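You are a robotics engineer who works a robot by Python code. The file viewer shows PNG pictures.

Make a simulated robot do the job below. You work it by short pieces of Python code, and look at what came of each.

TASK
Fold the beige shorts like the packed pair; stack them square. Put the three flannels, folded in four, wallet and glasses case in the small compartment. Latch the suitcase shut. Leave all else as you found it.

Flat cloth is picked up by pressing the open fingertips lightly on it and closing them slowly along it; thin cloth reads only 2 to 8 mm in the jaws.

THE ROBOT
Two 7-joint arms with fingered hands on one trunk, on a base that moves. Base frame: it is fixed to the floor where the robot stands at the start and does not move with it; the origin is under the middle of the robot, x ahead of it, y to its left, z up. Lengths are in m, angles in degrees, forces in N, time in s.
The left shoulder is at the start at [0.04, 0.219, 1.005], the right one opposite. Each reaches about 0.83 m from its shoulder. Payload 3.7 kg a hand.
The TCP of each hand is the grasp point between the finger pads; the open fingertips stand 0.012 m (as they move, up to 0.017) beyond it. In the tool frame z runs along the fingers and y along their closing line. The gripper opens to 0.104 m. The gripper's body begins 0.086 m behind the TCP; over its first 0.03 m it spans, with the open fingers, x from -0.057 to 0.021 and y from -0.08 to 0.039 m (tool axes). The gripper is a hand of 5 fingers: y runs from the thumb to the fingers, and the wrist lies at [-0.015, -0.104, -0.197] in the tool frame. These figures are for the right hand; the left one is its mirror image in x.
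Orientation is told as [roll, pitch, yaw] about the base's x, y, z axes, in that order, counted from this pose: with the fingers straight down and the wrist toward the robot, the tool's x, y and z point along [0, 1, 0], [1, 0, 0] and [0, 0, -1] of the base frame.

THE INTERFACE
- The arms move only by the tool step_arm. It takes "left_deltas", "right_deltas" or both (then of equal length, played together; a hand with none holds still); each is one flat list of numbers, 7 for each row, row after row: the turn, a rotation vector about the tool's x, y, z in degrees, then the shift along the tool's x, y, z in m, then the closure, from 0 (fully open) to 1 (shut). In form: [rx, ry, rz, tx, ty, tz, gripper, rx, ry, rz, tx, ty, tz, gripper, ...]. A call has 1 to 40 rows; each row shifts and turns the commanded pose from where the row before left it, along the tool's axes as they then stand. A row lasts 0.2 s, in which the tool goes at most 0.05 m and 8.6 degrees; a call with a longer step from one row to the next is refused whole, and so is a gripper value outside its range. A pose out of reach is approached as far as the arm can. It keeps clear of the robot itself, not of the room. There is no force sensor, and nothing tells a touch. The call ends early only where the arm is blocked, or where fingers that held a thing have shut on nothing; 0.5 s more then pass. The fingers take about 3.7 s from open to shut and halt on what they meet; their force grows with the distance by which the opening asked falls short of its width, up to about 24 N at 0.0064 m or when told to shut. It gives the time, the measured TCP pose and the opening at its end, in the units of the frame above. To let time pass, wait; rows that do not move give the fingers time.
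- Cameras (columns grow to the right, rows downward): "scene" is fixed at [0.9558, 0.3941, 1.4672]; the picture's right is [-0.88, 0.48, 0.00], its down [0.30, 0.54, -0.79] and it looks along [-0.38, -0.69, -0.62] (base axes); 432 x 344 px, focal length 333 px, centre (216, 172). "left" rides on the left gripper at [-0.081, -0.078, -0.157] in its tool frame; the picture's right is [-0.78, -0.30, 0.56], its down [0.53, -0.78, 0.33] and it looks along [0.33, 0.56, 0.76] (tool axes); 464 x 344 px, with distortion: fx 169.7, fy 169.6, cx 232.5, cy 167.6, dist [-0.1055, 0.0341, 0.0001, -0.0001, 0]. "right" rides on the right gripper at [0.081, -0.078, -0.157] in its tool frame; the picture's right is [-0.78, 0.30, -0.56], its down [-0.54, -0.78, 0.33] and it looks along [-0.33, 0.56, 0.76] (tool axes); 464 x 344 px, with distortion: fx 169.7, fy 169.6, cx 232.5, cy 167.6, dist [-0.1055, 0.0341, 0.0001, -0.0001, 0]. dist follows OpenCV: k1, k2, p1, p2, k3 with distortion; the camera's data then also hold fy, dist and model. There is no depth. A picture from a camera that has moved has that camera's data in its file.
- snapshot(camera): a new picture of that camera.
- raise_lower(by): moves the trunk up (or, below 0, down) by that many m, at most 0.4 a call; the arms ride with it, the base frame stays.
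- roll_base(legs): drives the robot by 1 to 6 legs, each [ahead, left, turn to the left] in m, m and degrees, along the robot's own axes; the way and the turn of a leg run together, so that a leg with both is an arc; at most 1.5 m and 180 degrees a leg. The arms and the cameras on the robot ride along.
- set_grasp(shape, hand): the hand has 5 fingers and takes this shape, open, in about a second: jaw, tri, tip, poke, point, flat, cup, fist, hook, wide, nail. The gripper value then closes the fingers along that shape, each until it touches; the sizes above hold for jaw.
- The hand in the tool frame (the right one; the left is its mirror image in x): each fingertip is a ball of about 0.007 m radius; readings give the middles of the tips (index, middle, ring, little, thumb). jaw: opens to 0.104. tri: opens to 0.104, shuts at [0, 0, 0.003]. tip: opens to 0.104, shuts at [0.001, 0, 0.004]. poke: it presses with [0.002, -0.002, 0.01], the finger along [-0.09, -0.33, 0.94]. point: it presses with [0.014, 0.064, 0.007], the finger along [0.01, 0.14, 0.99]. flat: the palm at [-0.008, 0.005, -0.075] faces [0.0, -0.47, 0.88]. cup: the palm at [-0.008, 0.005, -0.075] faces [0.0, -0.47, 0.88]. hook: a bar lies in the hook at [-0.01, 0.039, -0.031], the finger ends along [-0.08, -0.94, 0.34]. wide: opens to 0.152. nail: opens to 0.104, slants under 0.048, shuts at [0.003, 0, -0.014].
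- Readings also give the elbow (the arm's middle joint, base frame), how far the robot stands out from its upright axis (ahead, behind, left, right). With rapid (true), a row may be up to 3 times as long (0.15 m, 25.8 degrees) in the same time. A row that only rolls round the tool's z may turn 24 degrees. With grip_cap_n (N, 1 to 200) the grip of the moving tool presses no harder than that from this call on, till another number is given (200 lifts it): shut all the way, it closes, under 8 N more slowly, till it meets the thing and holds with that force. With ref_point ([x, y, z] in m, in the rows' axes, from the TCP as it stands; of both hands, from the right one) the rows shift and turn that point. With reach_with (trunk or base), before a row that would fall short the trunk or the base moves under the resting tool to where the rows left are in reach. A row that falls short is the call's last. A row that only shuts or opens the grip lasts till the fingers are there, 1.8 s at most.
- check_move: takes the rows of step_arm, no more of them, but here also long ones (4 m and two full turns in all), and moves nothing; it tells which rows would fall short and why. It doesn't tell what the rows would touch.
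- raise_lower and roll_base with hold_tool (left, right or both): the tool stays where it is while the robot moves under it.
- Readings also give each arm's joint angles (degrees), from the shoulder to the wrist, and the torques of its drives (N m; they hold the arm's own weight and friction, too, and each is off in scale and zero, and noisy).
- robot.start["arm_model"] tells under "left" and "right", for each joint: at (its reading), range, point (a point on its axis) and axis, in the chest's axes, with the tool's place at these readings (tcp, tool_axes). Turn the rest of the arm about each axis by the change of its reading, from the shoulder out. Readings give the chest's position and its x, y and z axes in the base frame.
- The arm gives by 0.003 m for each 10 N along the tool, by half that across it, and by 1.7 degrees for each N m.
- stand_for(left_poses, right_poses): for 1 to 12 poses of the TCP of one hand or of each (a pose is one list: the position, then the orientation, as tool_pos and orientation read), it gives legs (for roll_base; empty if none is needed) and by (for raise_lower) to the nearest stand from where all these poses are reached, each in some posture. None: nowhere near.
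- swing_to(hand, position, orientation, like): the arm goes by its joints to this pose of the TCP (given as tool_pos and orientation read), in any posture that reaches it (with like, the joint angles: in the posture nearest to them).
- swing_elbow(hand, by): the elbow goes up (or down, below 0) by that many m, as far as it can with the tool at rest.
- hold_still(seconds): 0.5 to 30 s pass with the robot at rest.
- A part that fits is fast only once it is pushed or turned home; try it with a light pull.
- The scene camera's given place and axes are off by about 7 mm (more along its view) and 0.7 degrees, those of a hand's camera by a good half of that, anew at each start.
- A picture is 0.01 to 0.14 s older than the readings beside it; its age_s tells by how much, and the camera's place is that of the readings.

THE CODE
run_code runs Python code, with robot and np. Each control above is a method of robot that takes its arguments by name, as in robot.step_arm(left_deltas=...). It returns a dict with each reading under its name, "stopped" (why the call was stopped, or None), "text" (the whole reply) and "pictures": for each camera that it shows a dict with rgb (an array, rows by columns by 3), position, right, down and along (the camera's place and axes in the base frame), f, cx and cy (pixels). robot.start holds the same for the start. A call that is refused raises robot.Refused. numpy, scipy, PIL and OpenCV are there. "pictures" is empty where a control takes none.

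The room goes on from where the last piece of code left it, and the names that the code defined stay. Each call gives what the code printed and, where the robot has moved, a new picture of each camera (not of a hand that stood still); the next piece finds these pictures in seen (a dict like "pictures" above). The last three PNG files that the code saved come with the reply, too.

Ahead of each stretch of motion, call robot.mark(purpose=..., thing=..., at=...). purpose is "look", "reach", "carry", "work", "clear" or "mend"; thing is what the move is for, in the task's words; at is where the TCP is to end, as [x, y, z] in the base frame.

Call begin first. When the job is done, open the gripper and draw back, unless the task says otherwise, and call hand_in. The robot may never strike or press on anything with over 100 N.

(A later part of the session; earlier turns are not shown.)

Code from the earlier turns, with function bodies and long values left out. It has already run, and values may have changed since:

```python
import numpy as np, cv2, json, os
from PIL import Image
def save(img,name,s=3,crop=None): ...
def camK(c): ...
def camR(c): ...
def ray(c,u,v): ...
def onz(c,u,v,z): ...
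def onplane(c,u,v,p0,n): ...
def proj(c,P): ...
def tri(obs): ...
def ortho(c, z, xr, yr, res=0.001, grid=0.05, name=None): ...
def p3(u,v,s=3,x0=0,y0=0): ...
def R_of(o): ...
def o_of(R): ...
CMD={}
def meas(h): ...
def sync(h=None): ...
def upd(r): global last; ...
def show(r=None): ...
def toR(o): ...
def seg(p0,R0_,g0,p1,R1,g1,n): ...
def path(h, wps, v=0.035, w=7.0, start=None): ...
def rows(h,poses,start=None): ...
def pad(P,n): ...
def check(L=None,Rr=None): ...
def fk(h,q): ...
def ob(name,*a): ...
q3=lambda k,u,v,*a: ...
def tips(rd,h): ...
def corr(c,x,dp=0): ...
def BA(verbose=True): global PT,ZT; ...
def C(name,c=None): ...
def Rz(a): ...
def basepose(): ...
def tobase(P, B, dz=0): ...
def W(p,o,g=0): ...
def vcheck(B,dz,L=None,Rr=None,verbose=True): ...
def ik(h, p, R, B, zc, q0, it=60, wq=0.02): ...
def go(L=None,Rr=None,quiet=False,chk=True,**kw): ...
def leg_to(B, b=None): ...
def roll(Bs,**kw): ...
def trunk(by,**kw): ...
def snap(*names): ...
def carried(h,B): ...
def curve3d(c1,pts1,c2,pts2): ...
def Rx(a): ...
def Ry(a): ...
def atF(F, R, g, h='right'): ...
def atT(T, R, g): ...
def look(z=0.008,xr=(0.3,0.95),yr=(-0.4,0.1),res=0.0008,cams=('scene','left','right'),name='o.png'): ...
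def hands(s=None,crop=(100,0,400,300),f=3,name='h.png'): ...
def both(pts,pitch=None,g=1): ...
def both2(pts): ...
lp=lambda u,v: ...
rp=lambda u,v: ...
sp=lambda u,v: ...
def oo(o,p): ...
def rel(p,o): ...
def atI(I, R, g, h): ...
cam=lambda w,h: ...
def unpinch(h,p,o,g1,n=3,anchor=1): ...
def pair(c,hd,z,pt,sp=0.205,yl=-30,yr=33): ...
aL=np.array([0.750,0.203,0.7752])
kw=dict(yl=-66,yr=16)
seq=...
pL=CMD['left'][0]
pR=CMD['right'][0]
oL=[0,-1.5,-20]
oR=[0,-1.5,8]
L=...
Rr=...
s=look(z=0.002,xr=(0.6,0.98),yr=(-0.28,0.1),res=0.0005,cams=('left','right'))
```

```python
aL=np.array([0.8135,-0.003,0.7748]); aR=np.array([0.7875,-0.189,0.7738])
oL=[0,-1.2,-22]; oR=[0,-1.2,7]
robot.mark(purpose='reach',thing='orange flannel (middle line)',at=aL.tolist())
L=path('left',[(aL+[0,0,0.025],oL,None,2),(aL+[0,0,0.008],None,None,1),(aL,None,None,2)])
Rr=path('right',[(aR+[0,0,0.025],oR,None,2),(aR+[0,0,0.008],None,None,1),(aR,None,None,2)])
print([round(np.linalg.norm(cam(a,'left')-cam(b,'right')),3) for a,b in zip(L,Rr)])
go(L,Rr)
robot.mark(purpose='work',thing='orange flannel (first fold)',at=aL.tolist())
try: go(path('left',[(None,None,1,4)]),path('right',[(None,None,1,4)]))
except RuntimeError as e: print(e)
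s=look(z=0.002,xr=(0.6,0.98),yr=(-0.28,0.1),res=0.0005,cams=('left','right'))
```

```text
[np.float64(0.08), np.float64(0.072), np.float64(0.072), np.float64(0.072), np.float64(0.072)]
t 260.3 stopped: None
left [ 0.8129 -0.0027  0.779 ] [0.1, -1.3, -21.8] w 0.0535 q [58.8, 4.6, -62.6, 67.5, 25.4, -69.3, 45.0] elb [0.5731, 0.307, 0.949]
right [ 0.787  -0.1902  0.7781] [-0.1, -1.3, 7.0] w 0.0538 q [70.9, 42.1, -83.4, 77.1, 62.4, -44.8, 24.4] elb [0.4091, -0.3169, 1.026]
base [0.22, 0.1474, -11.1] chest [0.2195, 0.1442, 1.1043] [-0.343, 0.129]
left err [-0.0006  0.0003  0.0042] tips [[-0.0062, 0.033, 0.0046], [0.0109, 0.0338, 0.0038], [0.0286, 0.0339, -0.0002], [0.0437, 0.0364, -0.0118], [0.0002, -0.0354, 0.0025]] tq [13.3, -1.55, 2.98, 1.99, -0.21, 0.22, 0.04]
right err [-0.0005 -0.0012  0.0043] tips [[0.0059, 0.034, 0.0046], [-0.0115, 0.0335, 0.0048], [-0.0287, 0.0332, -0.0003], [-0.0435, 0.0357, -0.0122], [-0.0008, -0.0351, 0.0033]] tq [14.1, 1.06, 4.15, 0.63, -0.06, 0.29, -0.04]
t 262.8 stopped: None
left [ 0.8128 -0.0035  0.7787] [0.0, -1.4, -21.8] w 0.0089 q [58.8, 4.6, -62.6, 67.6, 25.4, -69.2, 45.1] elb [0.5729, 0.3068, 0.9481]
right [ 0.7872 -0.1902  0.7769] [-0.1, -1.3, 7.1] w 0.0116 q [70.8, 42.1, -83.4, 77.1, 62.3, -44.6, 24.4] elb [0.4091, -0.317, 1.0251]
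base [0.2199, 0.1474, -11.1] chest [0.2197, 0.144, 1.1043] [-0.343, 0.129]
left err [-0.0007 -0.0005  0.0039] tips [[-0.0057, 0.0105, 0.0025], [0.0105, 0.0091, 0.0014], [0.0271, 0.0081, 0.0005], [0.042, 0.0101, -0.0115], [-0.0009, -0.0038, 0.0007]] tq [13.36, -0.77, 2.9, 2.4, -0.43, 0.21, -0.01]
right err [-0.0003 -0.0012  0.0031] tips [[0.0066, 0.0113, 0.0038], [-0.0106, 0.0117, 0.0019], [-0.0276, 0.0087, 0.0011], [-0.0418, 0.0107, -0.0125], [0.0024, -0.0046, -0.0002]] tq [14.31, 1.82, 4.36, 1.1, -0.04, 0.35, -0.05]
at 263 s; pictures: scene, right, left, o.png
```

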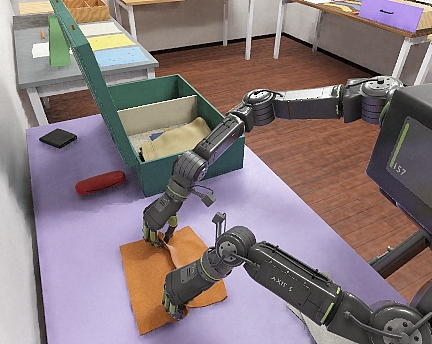

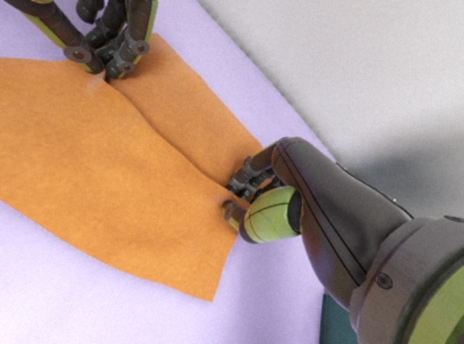

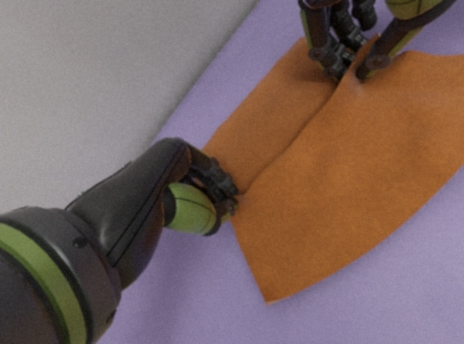

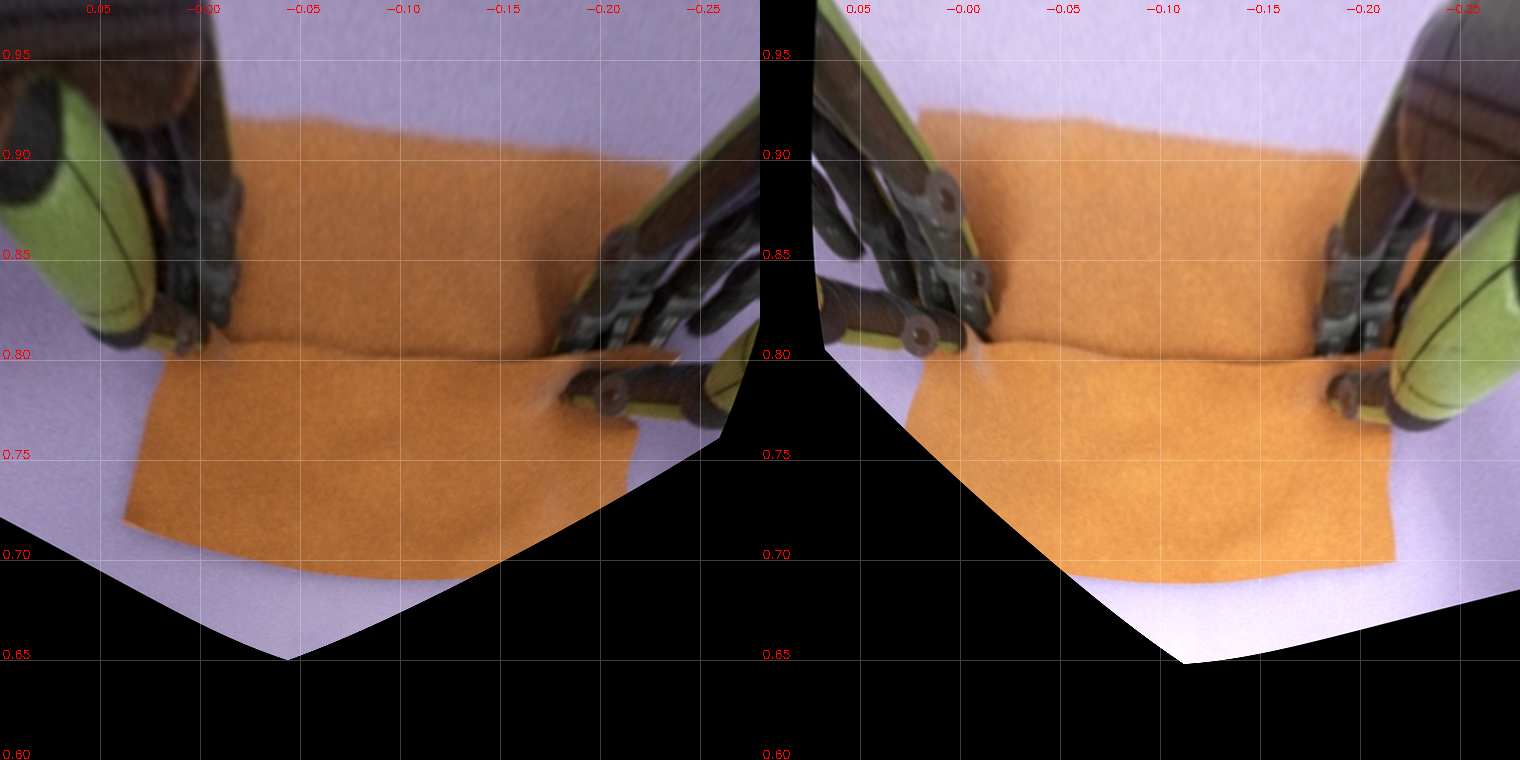

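```python
robot.mark(purpose='work',thing='orange flannel (first fold)',at=[0.585,-0.02,0.79])
kw=dict(yl=-14.5,yr=14.5)
c0=(aL+aR)/2
seq=[(pair(c0,-7.9,0.80,-1,0.189,**kw),2),(pair((0.82,-0.102),-6,0.87,0,0.191,**kw),3),(pair((0.85,-0.11),-3,0.915,0,0.193,**kw),3)]
seq2=[(pair((x,-0.113),-2,z,pt,0.193,**kw),n) for x,z,pt,n in [(0.83,0.887,-2,1),(0.78,0.862,-6,2),(0.715,0.845,-10,2),(0.66,0.815,-15,2),(0.615,0.796,-19,2),(0.58,0.790,-20,2)]]
L=path('left',[(a[0],a[1],1,n) for (a,b),n in seq+seq2]); Rr=path('right',[(b[0],b[1],1,n) for (a,b),n in seq+seq2])
check(L,Rr)
try: go(L[:8],Rr[:8])
except RuntimeError as e: print(e)
s=snap('scene'); save(s['scene']['rgb'],'s.png',5,crop=(80,160,280,330))
hands()
```

```text
every row is in reach
left fingertips at the last pose, as now bent (base frame): [[0.592, -0.025, 0.79], [0.595, -0.009, 0.792], [0.598, 0.008, 0.795], [0.6, 0.022, 0.808], [0.58, -0.016, 0.789]]
right fingertips at the last pose, as now bent (base frame): [[0.586, -0.202, 0.791], [0.59, -0.22, 0.794], [0.591, -0.237, 0.796], [0.591, -0.25, 0.81], [0.571, -0.211, 0.79]]
t 265.0 stopped: None
left [ 0.8555 -0.0128  0.9147] [0.2, 0.1, -17.5] w 0.001 q [75.8, -1.3, -57.9, 56.1, 34.4, -78.9, 40.8] elb [0.599, 0.269, 1.038]
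right [ 0.8451 -0.2074  0.9163] [-0.3, 0.2, 11.5] w 0.0023 q [85.1, 33.5, -77.1, 58.6, 79.7, -59.6, 1.7] elb [0.4551, -0.2861, 1.0871]
base [0.22, 0.1474, -11.1] chest [0.2221, 0.1436, 1.1053] [-0.343, 0.129]
left err [ 0.0004  0.0008 -0.0003] tips [[-0.0101, 0.0038, 0.0027], [0.0118, 0.0061, 0.0018], [0.0267, 0.0028, 0.0002], [0.0425, 0.005, -0.0115], [0.0001, 0.0059, -0.0034]] tq [17.64, -1.83, 4.54, 3.74, -0.45, 0.55, 0.15]
right err [ 0.0002 -0.001   0.0013] tips [[0.0032, 0.0112, 0.0031], [-0.0109, 0.009, 0.0031], [-0.0281, 0.0027, 0.0004], [-0.0431, 0.0055, -0.0124], [-0.0023, -0.0035, 0.0011]] tq [19.02, 0.63, 5.53, 1.66, -0.16, 0.92, 0.08]
at 266 s; pictures: scene, right, left, s.png, h.png
```

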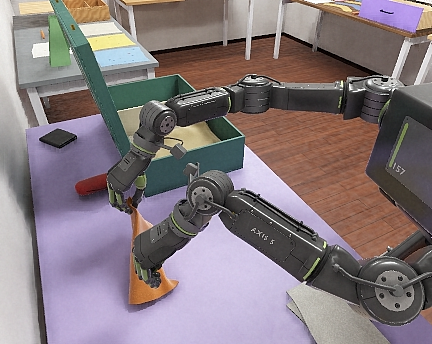

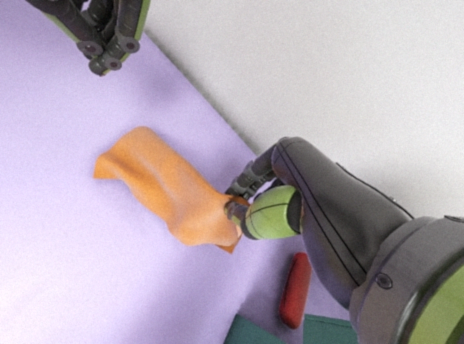

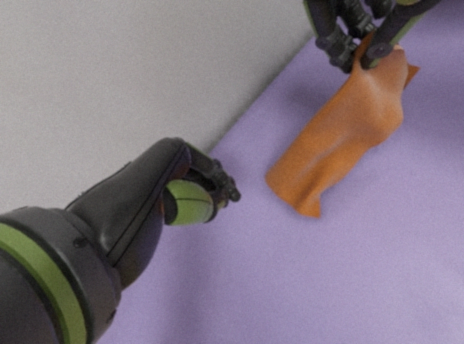

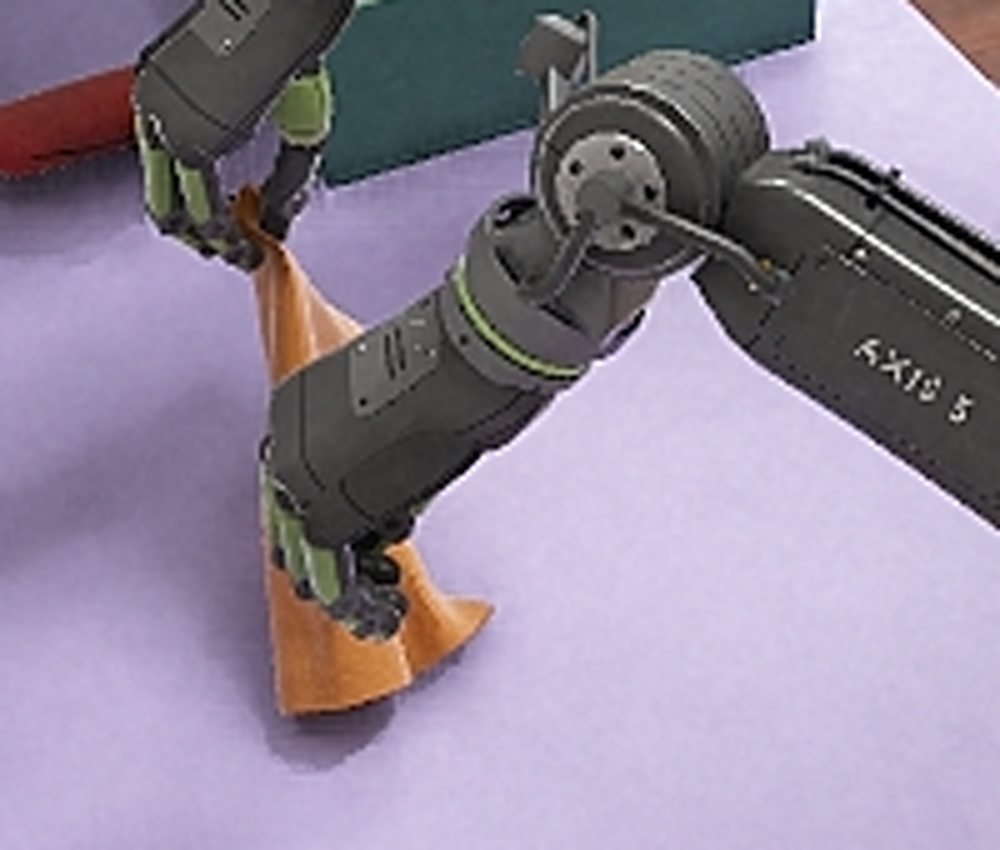

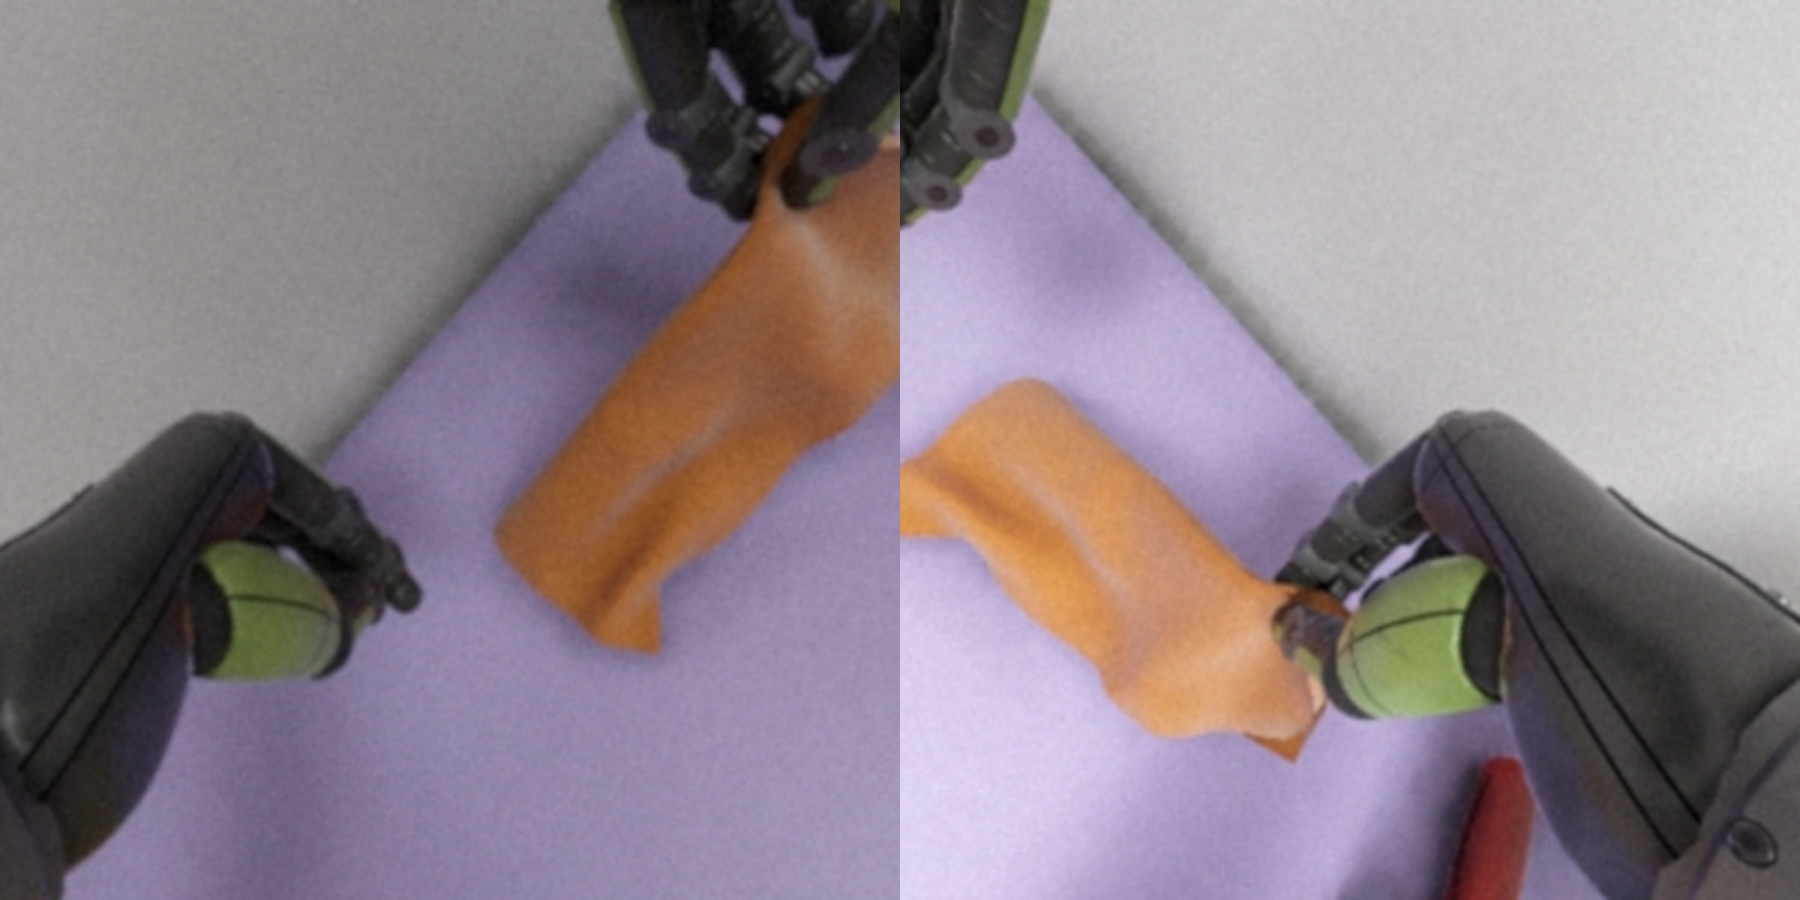

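```python
s=look(z=0.004,xr=(0.68,0.98),yr=(-0.30,0.02),res=0.0005)
PA=s
Image.fromarray(np.hstack([cv2.resize(s['left']['rgb'][40:230,245:435],None,fx=5,fy=5,interpolation=cv2.INTER_CUBIC),cv2.resize(s['right']['rgb'][90:280,70:260],None,fx=5,fy=5,interpolation=cv2.INTER_CUBIC)])).save('h.png')
```

```text
at 266 s; pictures: o.png, h.png
```

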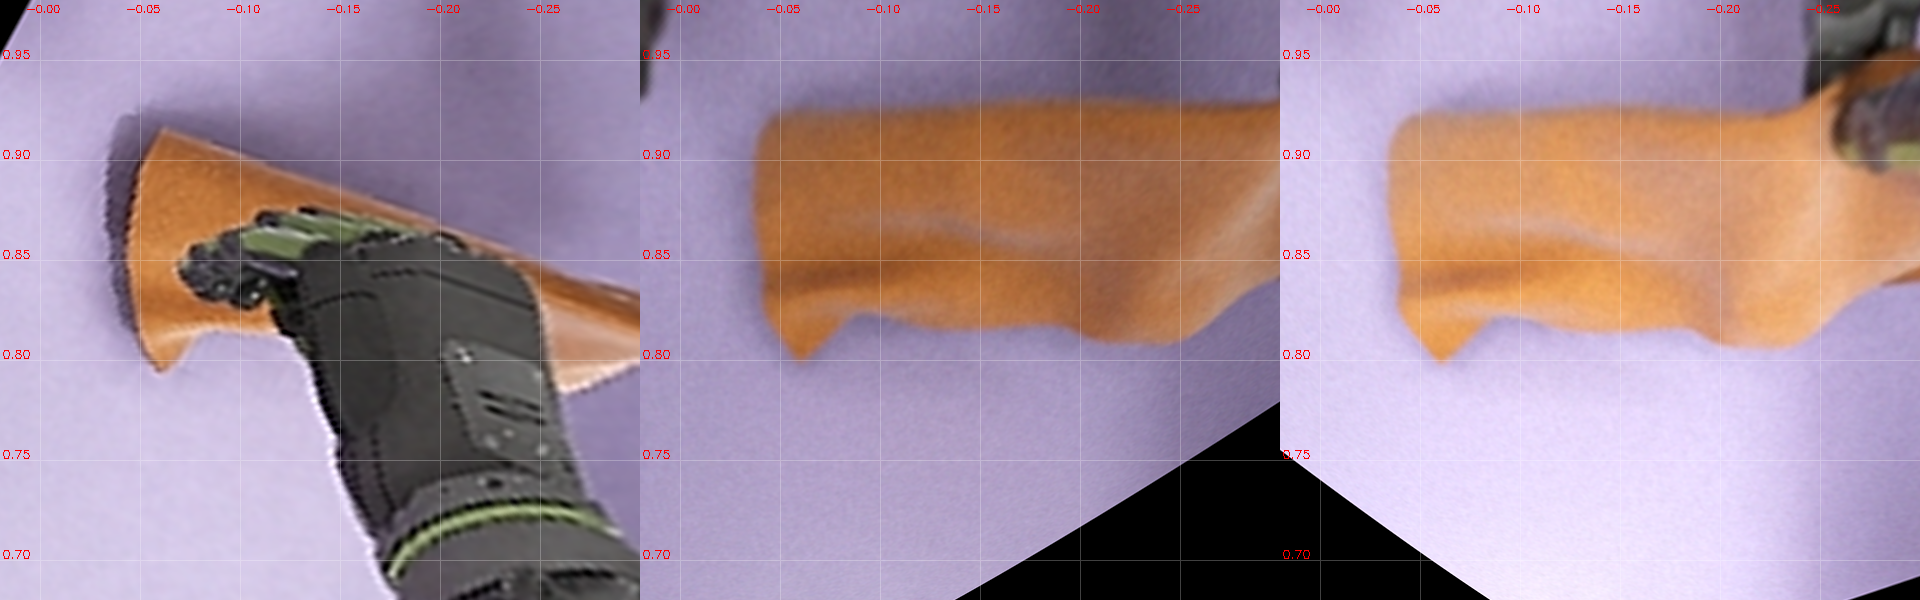

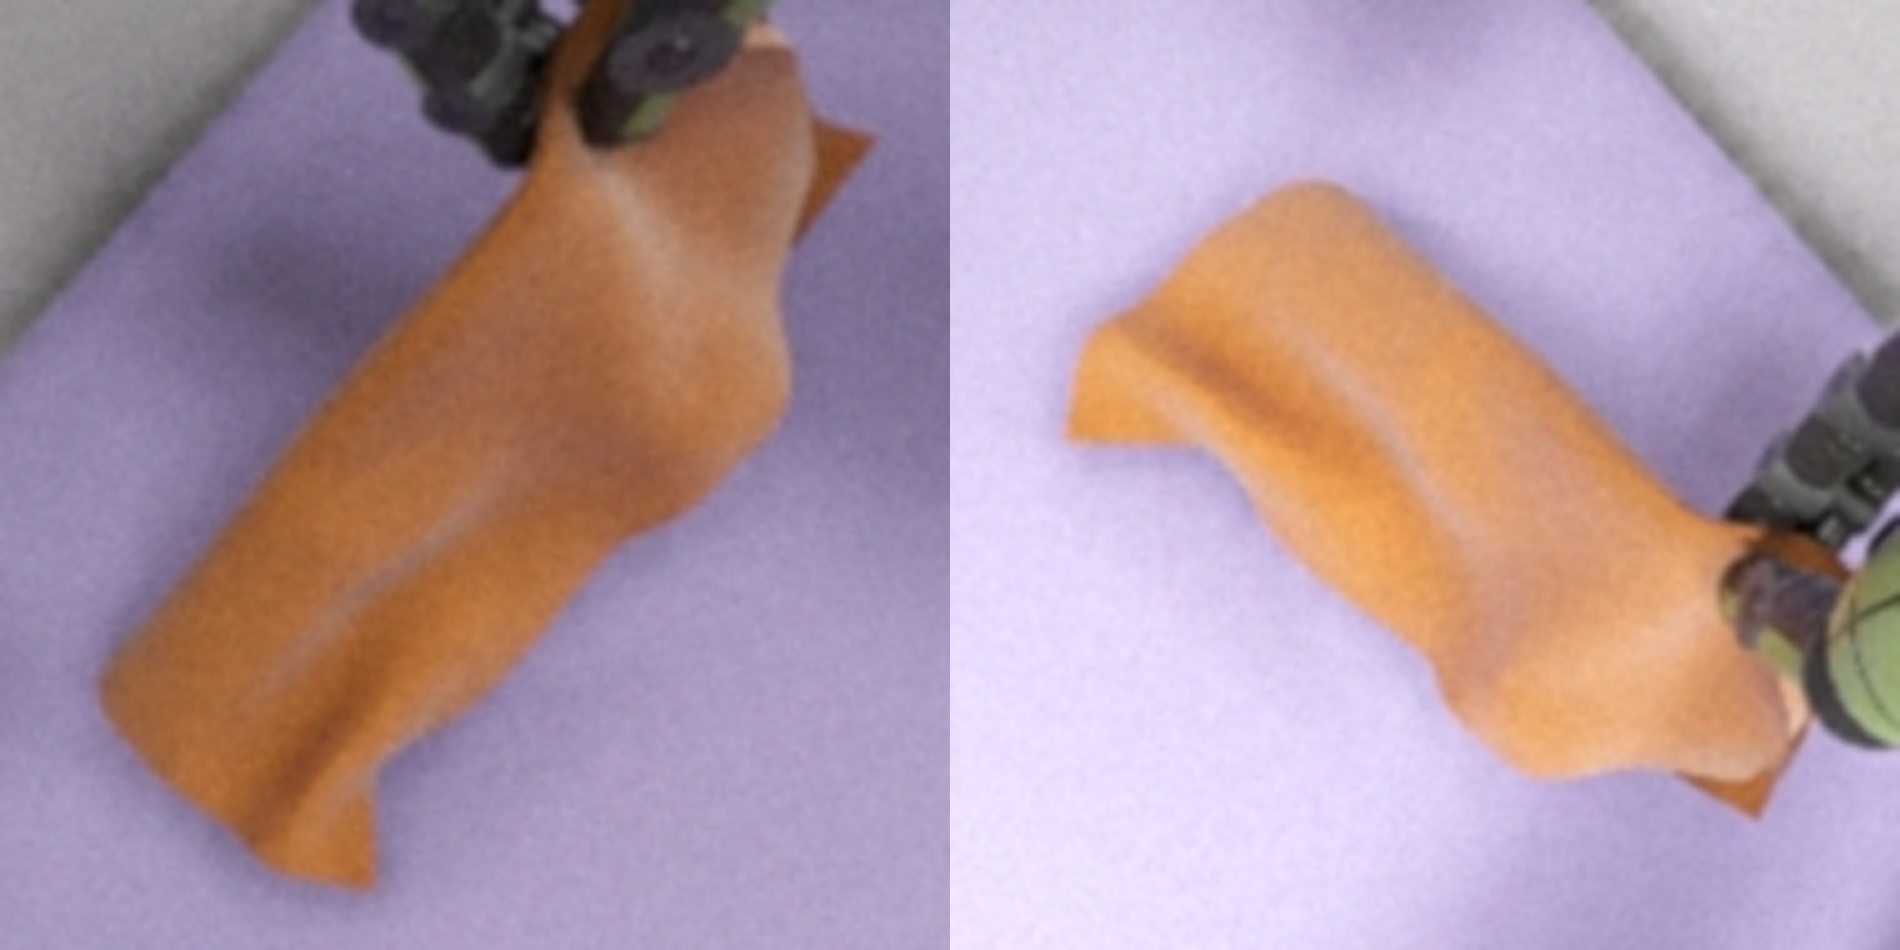

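```python
save(PA['scene']['rgb'],'s.png',12,crop=(115,255,195,320))
cs,cl,cr=C('scene',PA['scene']),C('left',PA['left']),C('right',PA['right'])
pl=[p3(u,v,5,245,40) for u,v in [(112,668),(100,690),(106,712),(140,752),(190,797),(235,835),(262,860),(295,880),(340,884),(378,888)]]
pr=[p3(u-950,v,5,70,90) for u,v in [(1345,190),(1315,180),(1280,190),(1230,222),(1185,268),(1145,308),(1105,322),(1085,342),(1072,390),(1067,440)]]
try: print(np.round(curve3d(cl,pl,cr,pr),4))
except Exception as e: print(e)
print(tri([(cl,*pl[-1]),(cr,*pr[-1])]))
```

```text
(array([ 0.9068, -0.0551,  0.7974]), [0.0, 0.0])
(array([ 0.9152, -0.0447,  0.7776]), [0.0, 0.0])
(array([ 0.9053, -0.0406,  0.7808]), [0.0, 0.0])
(array([ 0.8834, -0.0392,  0.7827]), [0.0001, 0.0001])
(array([ 0.8617, -0.0396,  0.7735]), [0.0, 0.0])
(array([ 0.8434, -0.0405,  0.7654]), [0.0, 0.0])
(array([ 0.8271, -0.0424,  0.7803]), [0.0, 0.0])
(array([ 0.817 , -0.0447,  0.7731]), [0.0, 0.0])
(array([ 0.8059, -0.054 ,  0.7762]), [0.0, 0.0])
(array([ 0.7979, -0.0611,  0.7734]), [0.0001, 0.0001])
setting an array element with a sequence. The requested array has an inhomogeneous shape after 2 dimensions. The detected shape was (10, 2) + inhomogeneous part.
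(array([ 0.7979, -0.0611,  0.7734]), [0.0001, 0.0001])
at 266 s; pictures: s.png
```

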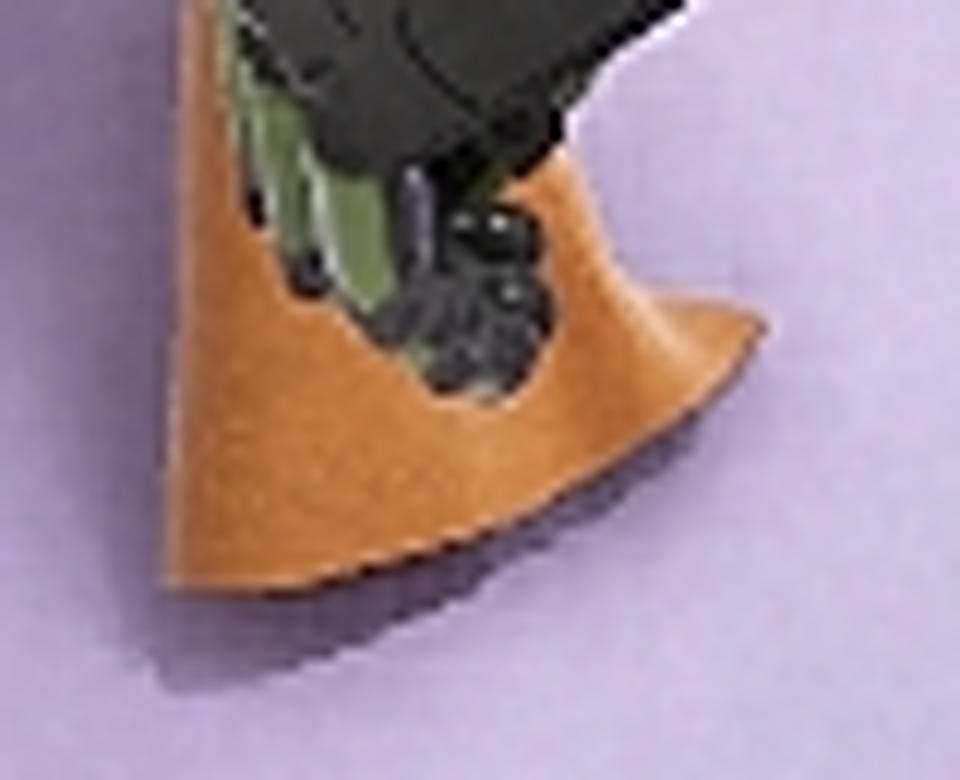

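```python
robot.mark(purpose='mend',thing='orange flannel (grip the fold again)',at=[0.895,-0.075,0.84])
roll((0.22,0.0,-8),hold_tool='both')
L=path('left',[((0.875,-0.06,0.865),[0,-3,-28],0.5,4)])
Rr=path('right',[((0.838,-0.238,0.845),[0,0,5],1,4)])
print([round(np.linalg.norm(cam(a,'left')-cam(b,'right')),3) for a,b in zip(L,Rr)])
try: go(L,Rr)
except RuntimeError as e: print(e)
s=look(z=0.008,xr=(0.68,0.98),yr=(-0.30,0.02),res=0.0005)
hands(s,crop=(60,0,420,344),f=2.5)
```

```text
t 267.6 stopped: stopped in leg 1: the held thing left the tool; the commanded pose is now the measured one
left [ 0.8548 -0.0136  0.9155] [-0.1, 0.2, -17.4] w 0.0 q [75.7, -1.3, -57.7, 56.2, 34.6, -79.1, 40.8] elb [0.599, 0.269, 1.038]
right [ 0.8452 -0.2074  0.9157] [-0.3, 0.2, 11.5] w 0.0023 q [85.0, 33.5, -77.1, 58.6, 79.5, -59.5, 1.8] elb [0.4549, -0.2861, 1.0858]
base [0.22, 0.1474, -11.1] chest [0.222, 0.1435, 1.1054] [-0.343, 0.128]
[np.float64(0.075), np.float64(0.074), np.float64(0.074), np.float64(0.075)]
t 268.9 stopped: None
left [ 0.8755 -0.0603  0.8653] [0.0, -3.1, -27.9] w 0.0502 q [79.5, -7.1, -74.0, 38.0, 49.9, -56.5, 32.1] elb [0.5911, 0.2359, 1.0551]
right [ 0.838 -0.239  0.845] [-0.2, 0.0, 5.0] w 0.002 q [78.4, 36.0, -79.1, 58.8, 75.0, -51.7, 7.6] elb [0.4409, -0.296, 1.0558]
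base [0.22, 0.1474, -11.1] chest [0.2219, 0.1426, 1.1058] [-0.343, 0.128]
left err [ 0.0005 -0.0003  0.0003] tips [[-0.0079, 0.0342, 0.0063], [0.0109, 0.0323, 0.0038], [0.0277, 0.0322, 0.0001], [0.0431, 0.0351, -0.0123], [0.0026, -0.0345, 0.0023]] tq [17.76, -0.51, 3.45, 2.54, -0.46, 0.66, 0.12]
right err [ 0.    -0.001  0.   ] tips [[0.0032, 0.0112, 0.0031], [-0.0114, 0.0083, 0.0042], [-0.0281, 0.0027, 0.0004], [-0.0431, 0.0055, -0.0124], [-0.0023, -0.0035, 0.0011]] tq [19.12, 1.34, 4.84, 1.5, -0.21, 0.69, 0.05]
at 269 s; pictures: scene, right, left, o.png, h.png
```

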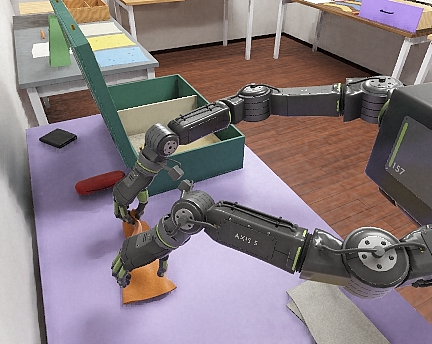

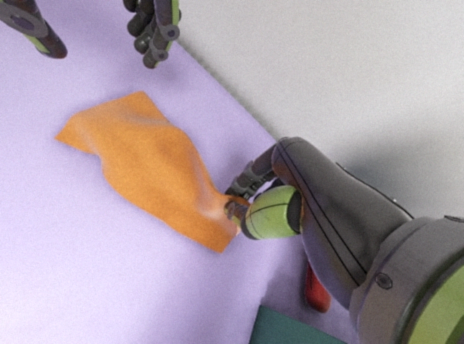

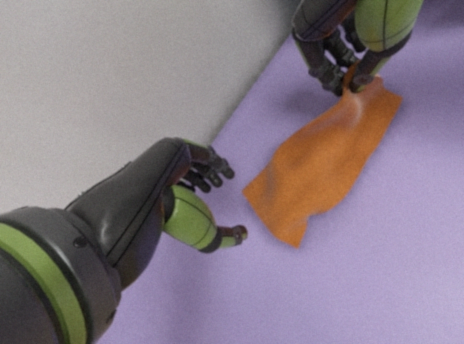

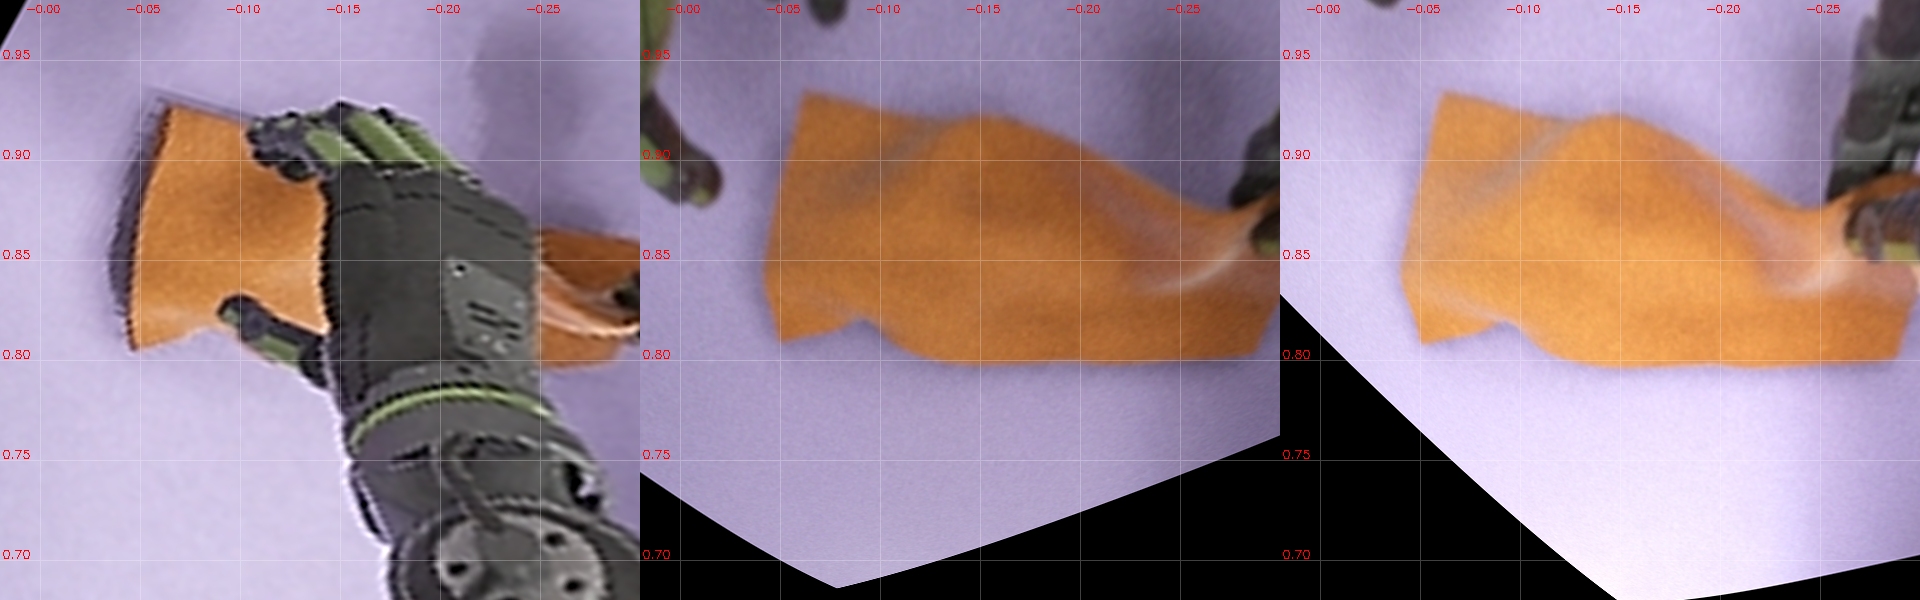

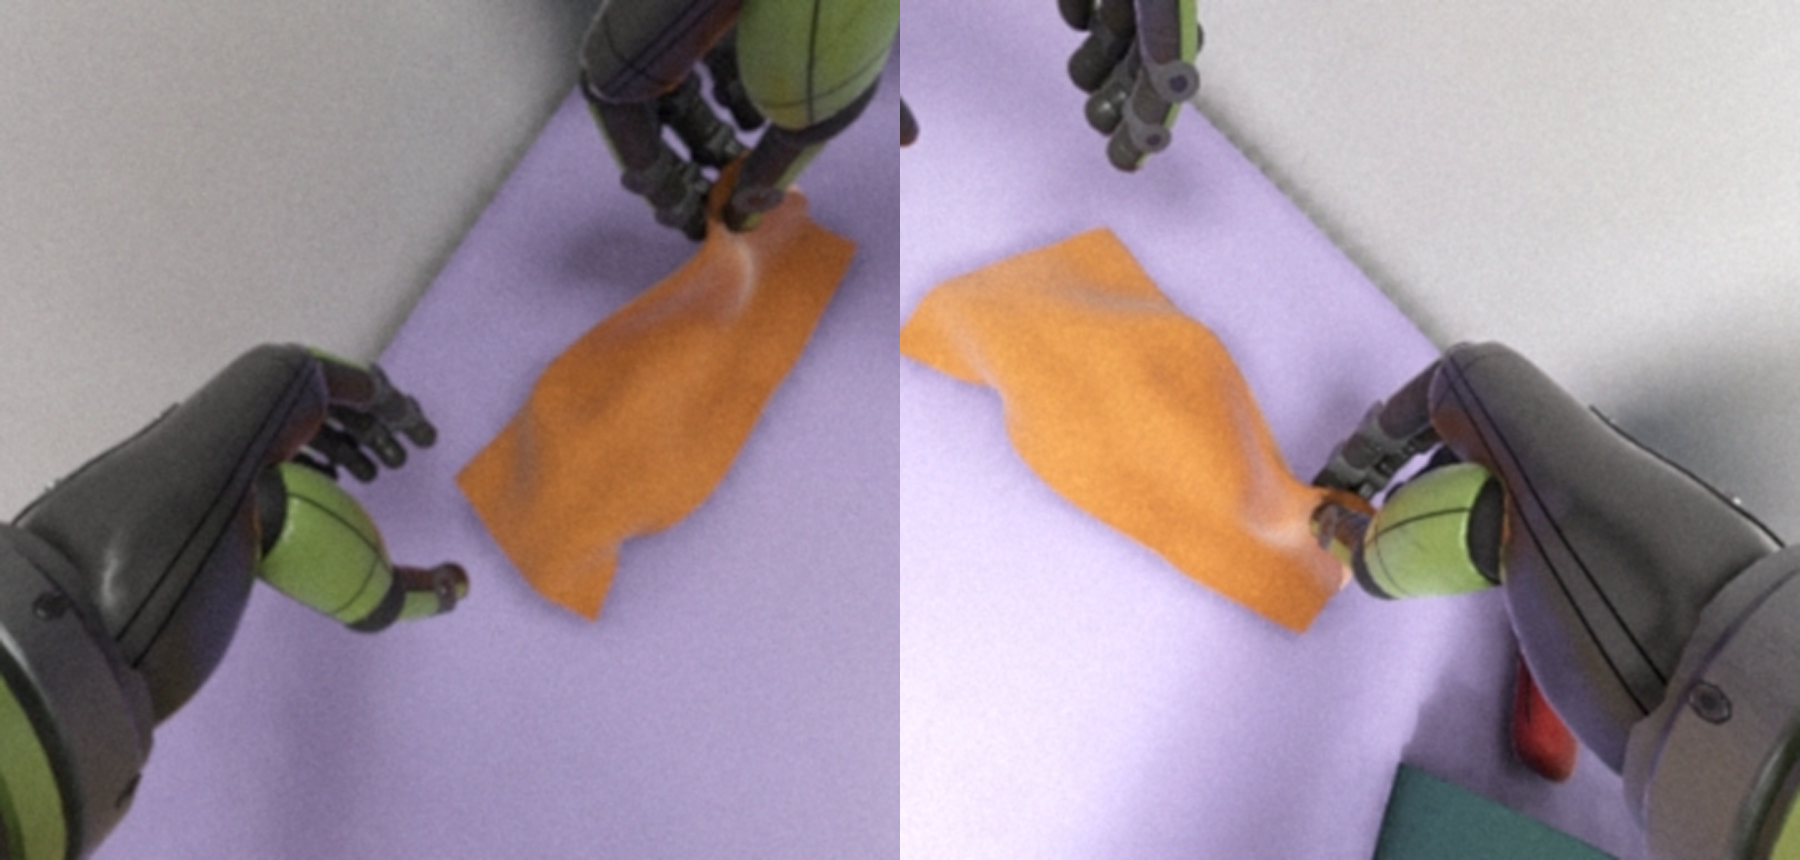

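```python
robot.mark(purpose='mend',thing='orange flannel (grip the fold again)',at=[0.897,-0.081,0.776])
r=roll((0.22,0.02,-8),hold_tool='both')
assert not r['stopped']
aL=np.array([0.897,-0.081,0.7758])
L=path('left',[(aL+[0,0,0.03],[0,-1,-22],0.61,2),(aL+[0,0,0.012],None,None,1),(aL,None,None,2)])
print([round(np.linalg.norm(cam(a,'left')-cam(CMD['right'],'right')),3) for a in L])
go(L)
s=look(z=0.005,xr=(0.72,0.98),yr=(-0.30,0.02),res=0.0005)
```

```text
t 272.4 stopped: None
left [ 0.8746 -0.0602  0.8651] [-0.2, -3.1, -27.9] w 0.0521 q [75.1, 13.0, -71.8, 64.3, 50.3, -61.2, 32.1] elb [0.5981, 0.2389, 1.032]
right [ 0.8381 -0.2377  0.8451] [0.2, 0.1, 5.0] w 0.002 q [78.0, 33.3, -81.2, 73.8, 61.0, -56.7, 32.6] elb [0.4731, -0.3981, 1.0522]
base [0.2205, 0.0175, -8.2] chest [0.2221, 0.0169, 1.1058] [-0.344, 0.128]
[np.float64(0.062), np.float64(0.068), np.float64(0.08), np.float64(0.085), np.float64(0.089)]
t 273.9 stopped: None
left [ 0.8981 -0.0823  0.7821] [0.1, -1.1, -21.9] w 0.0399 q [70.9, 0.2, -72.7, 39.9, 46.2, -51.7, 30.9] elb [0.585, 0.169, 1.008]
right [ 0.8378 -0.2384  0.8457] [0.2, 0.1, 4.9] w 0.002 q [78.0, 33.2, -81.2, 73.6, 61.0, -56.7, 32.5] elb [0.4741, -0.3982, 1.0519]
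base [0.2206, 0.0176, -8.3] chest [0.2209, 0.0168, 1.1058] [-0.344, 0.128]
left err [ 0.0011 -0.0013  0.0063] tips [[-0.0057, 0.0275, 0.0043], [0.0112, 0.0274, 0.0037], [0.0283, 0.0284, 0.0005], [0.0423, 0.0298, -0.0138], [-0.0001, -0.0269, 0.0028]] tq [12.47, -0.8, 1.27, 0.79, -0.09, -0.31, -0.09]
at 274 s; pictures: scene, left, o.png
```

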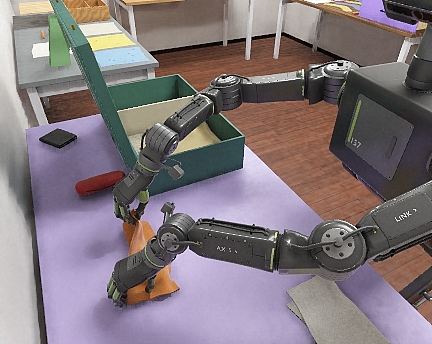

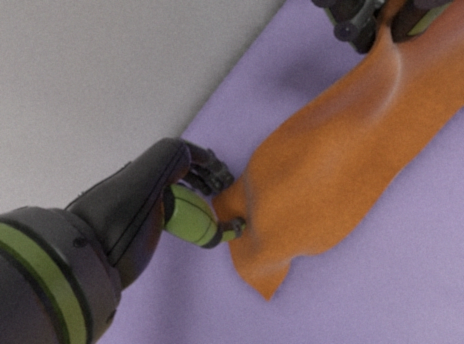

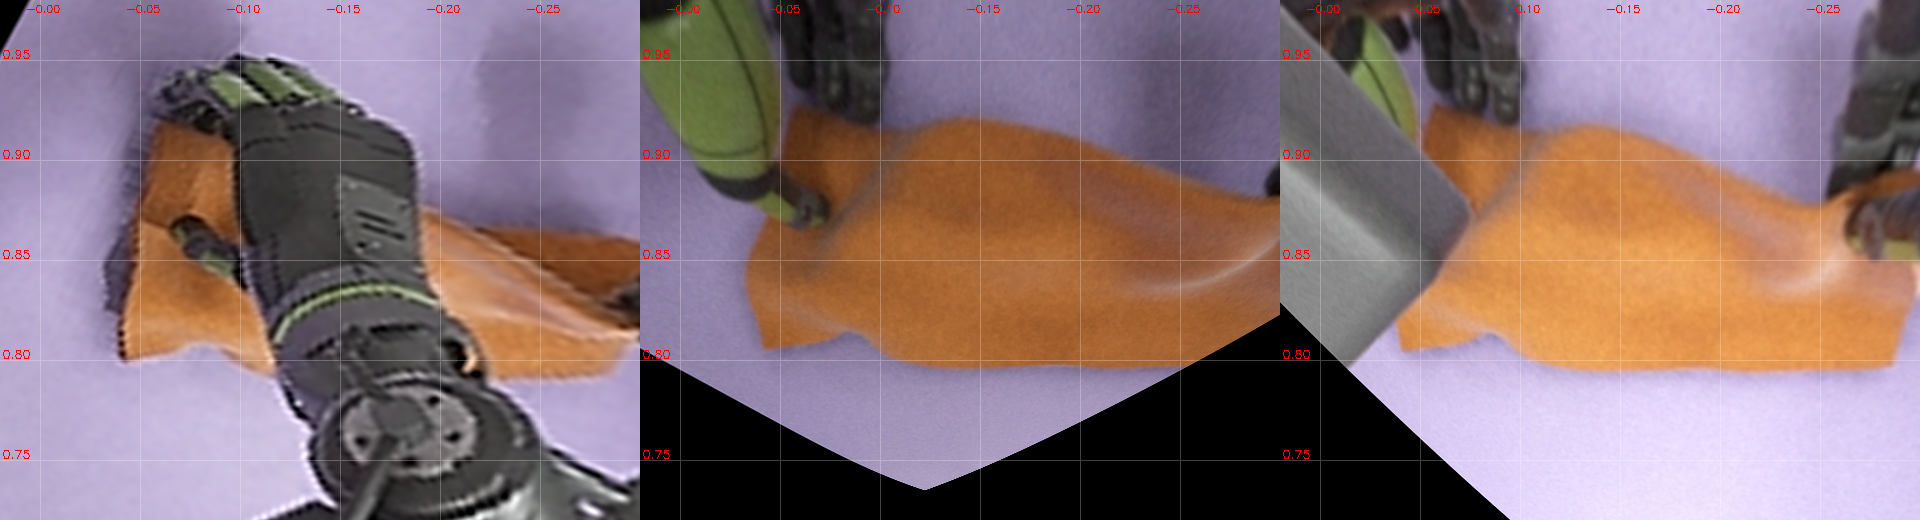

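```python
aL2=np.array([0.884,-0.081,0.7778])
L=path('left',[(aL+[-0.002,0,0.017],[0,0,-22],0.57,2),(aL2+[0,0,0.014],None,None,1),(aL2,None,None,2)])
go(L)
s=look(z=0.005,xr=(0.72,0.98),yr=(-0.30,0.02),res=0.0005,name='o1.png')
try: go(path('left',[(None,None,1,3)]))
except RuntimeError as e: print(e)
s=look(z=0.005,xr=(0.72,0.98),yr=(-0.30,0.02),res=0.0005)
save(s['left']['rgb'],'h.png',7,crop=(170,140,310,260))
```

```text
t 275.5 stopped: None
left [ 0.8835 -0.0811  0.7824] [0.2, 0.0, -22.0] w 0.0406 q [70.1, 2.2, -72.7, 45.7, 44.8, -55.1, 33.7] elb [0.586, 0.181, 1.004]
right [ 0.8376 -0.238   0.8459] [0.2, 0.0, 5.0] w 0.002 q [78.0, 33.2, -81.2, 73.5, 61.1, -56.6, 32.4] elb [0.4741, -0.3982, 1.0519]
base [0.2205, 0.0176, -8.2] chest [0.2204, 0.0173, 1.1058] [-0.344, 0.128]
left err [-0.0005 -0.0001  0.0046] tips [[-0.0052, 0.0238, 0.0037], [0.0119, 0.0259, 0.0045], [0.0279, 0.0235, 0.0002], [0.0431, 0.0256, -0.0124], [-0.0001, -0.029, 0.0031]] tq [14.22, -1.07, 2.78, 1.13, -0.34, 0.53, 0.0]
t 277.3 stopped: None
left [ 0.8852 -0.0817  0.7811] [0.2, -0.4, -22.0] w 0.0119 q [69.9, 2.4, -72.8, 46.1, 44.3, -54.6, 34.2] elb [0.5859, 0.1821, 1.003]
right [ 0.8383 -0.2383  0.8454] [0.2, 0.1, 4.9] w 0.002 q [78.0, 33.3, -81.2, 73.7, 61.0, -56.7, 32.5] elb [0.4741, -0.3982, 1.0519]
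base [0.2206, 0.0176, -8.2] chest [0.2215, 0.0168, 1.1059] [-0.344, 0.128]
left err [ 0.0012 -0.0007  0.0033] tips [[-0.0068, 0.0115, 0.0032], [0.0114, 0.0126, 0.003], [0.0276, 0.0084, 0.0008], [0.0433, 0.0098, -0.0125], [-0.0013, -0.0059, 0.0]] tq [14.31, -1.56, 2.13, 2.37, -0.03, 0.07, 0.04]
at 277 s; pictures: scene, left, o1.png, o.png, h.png
```

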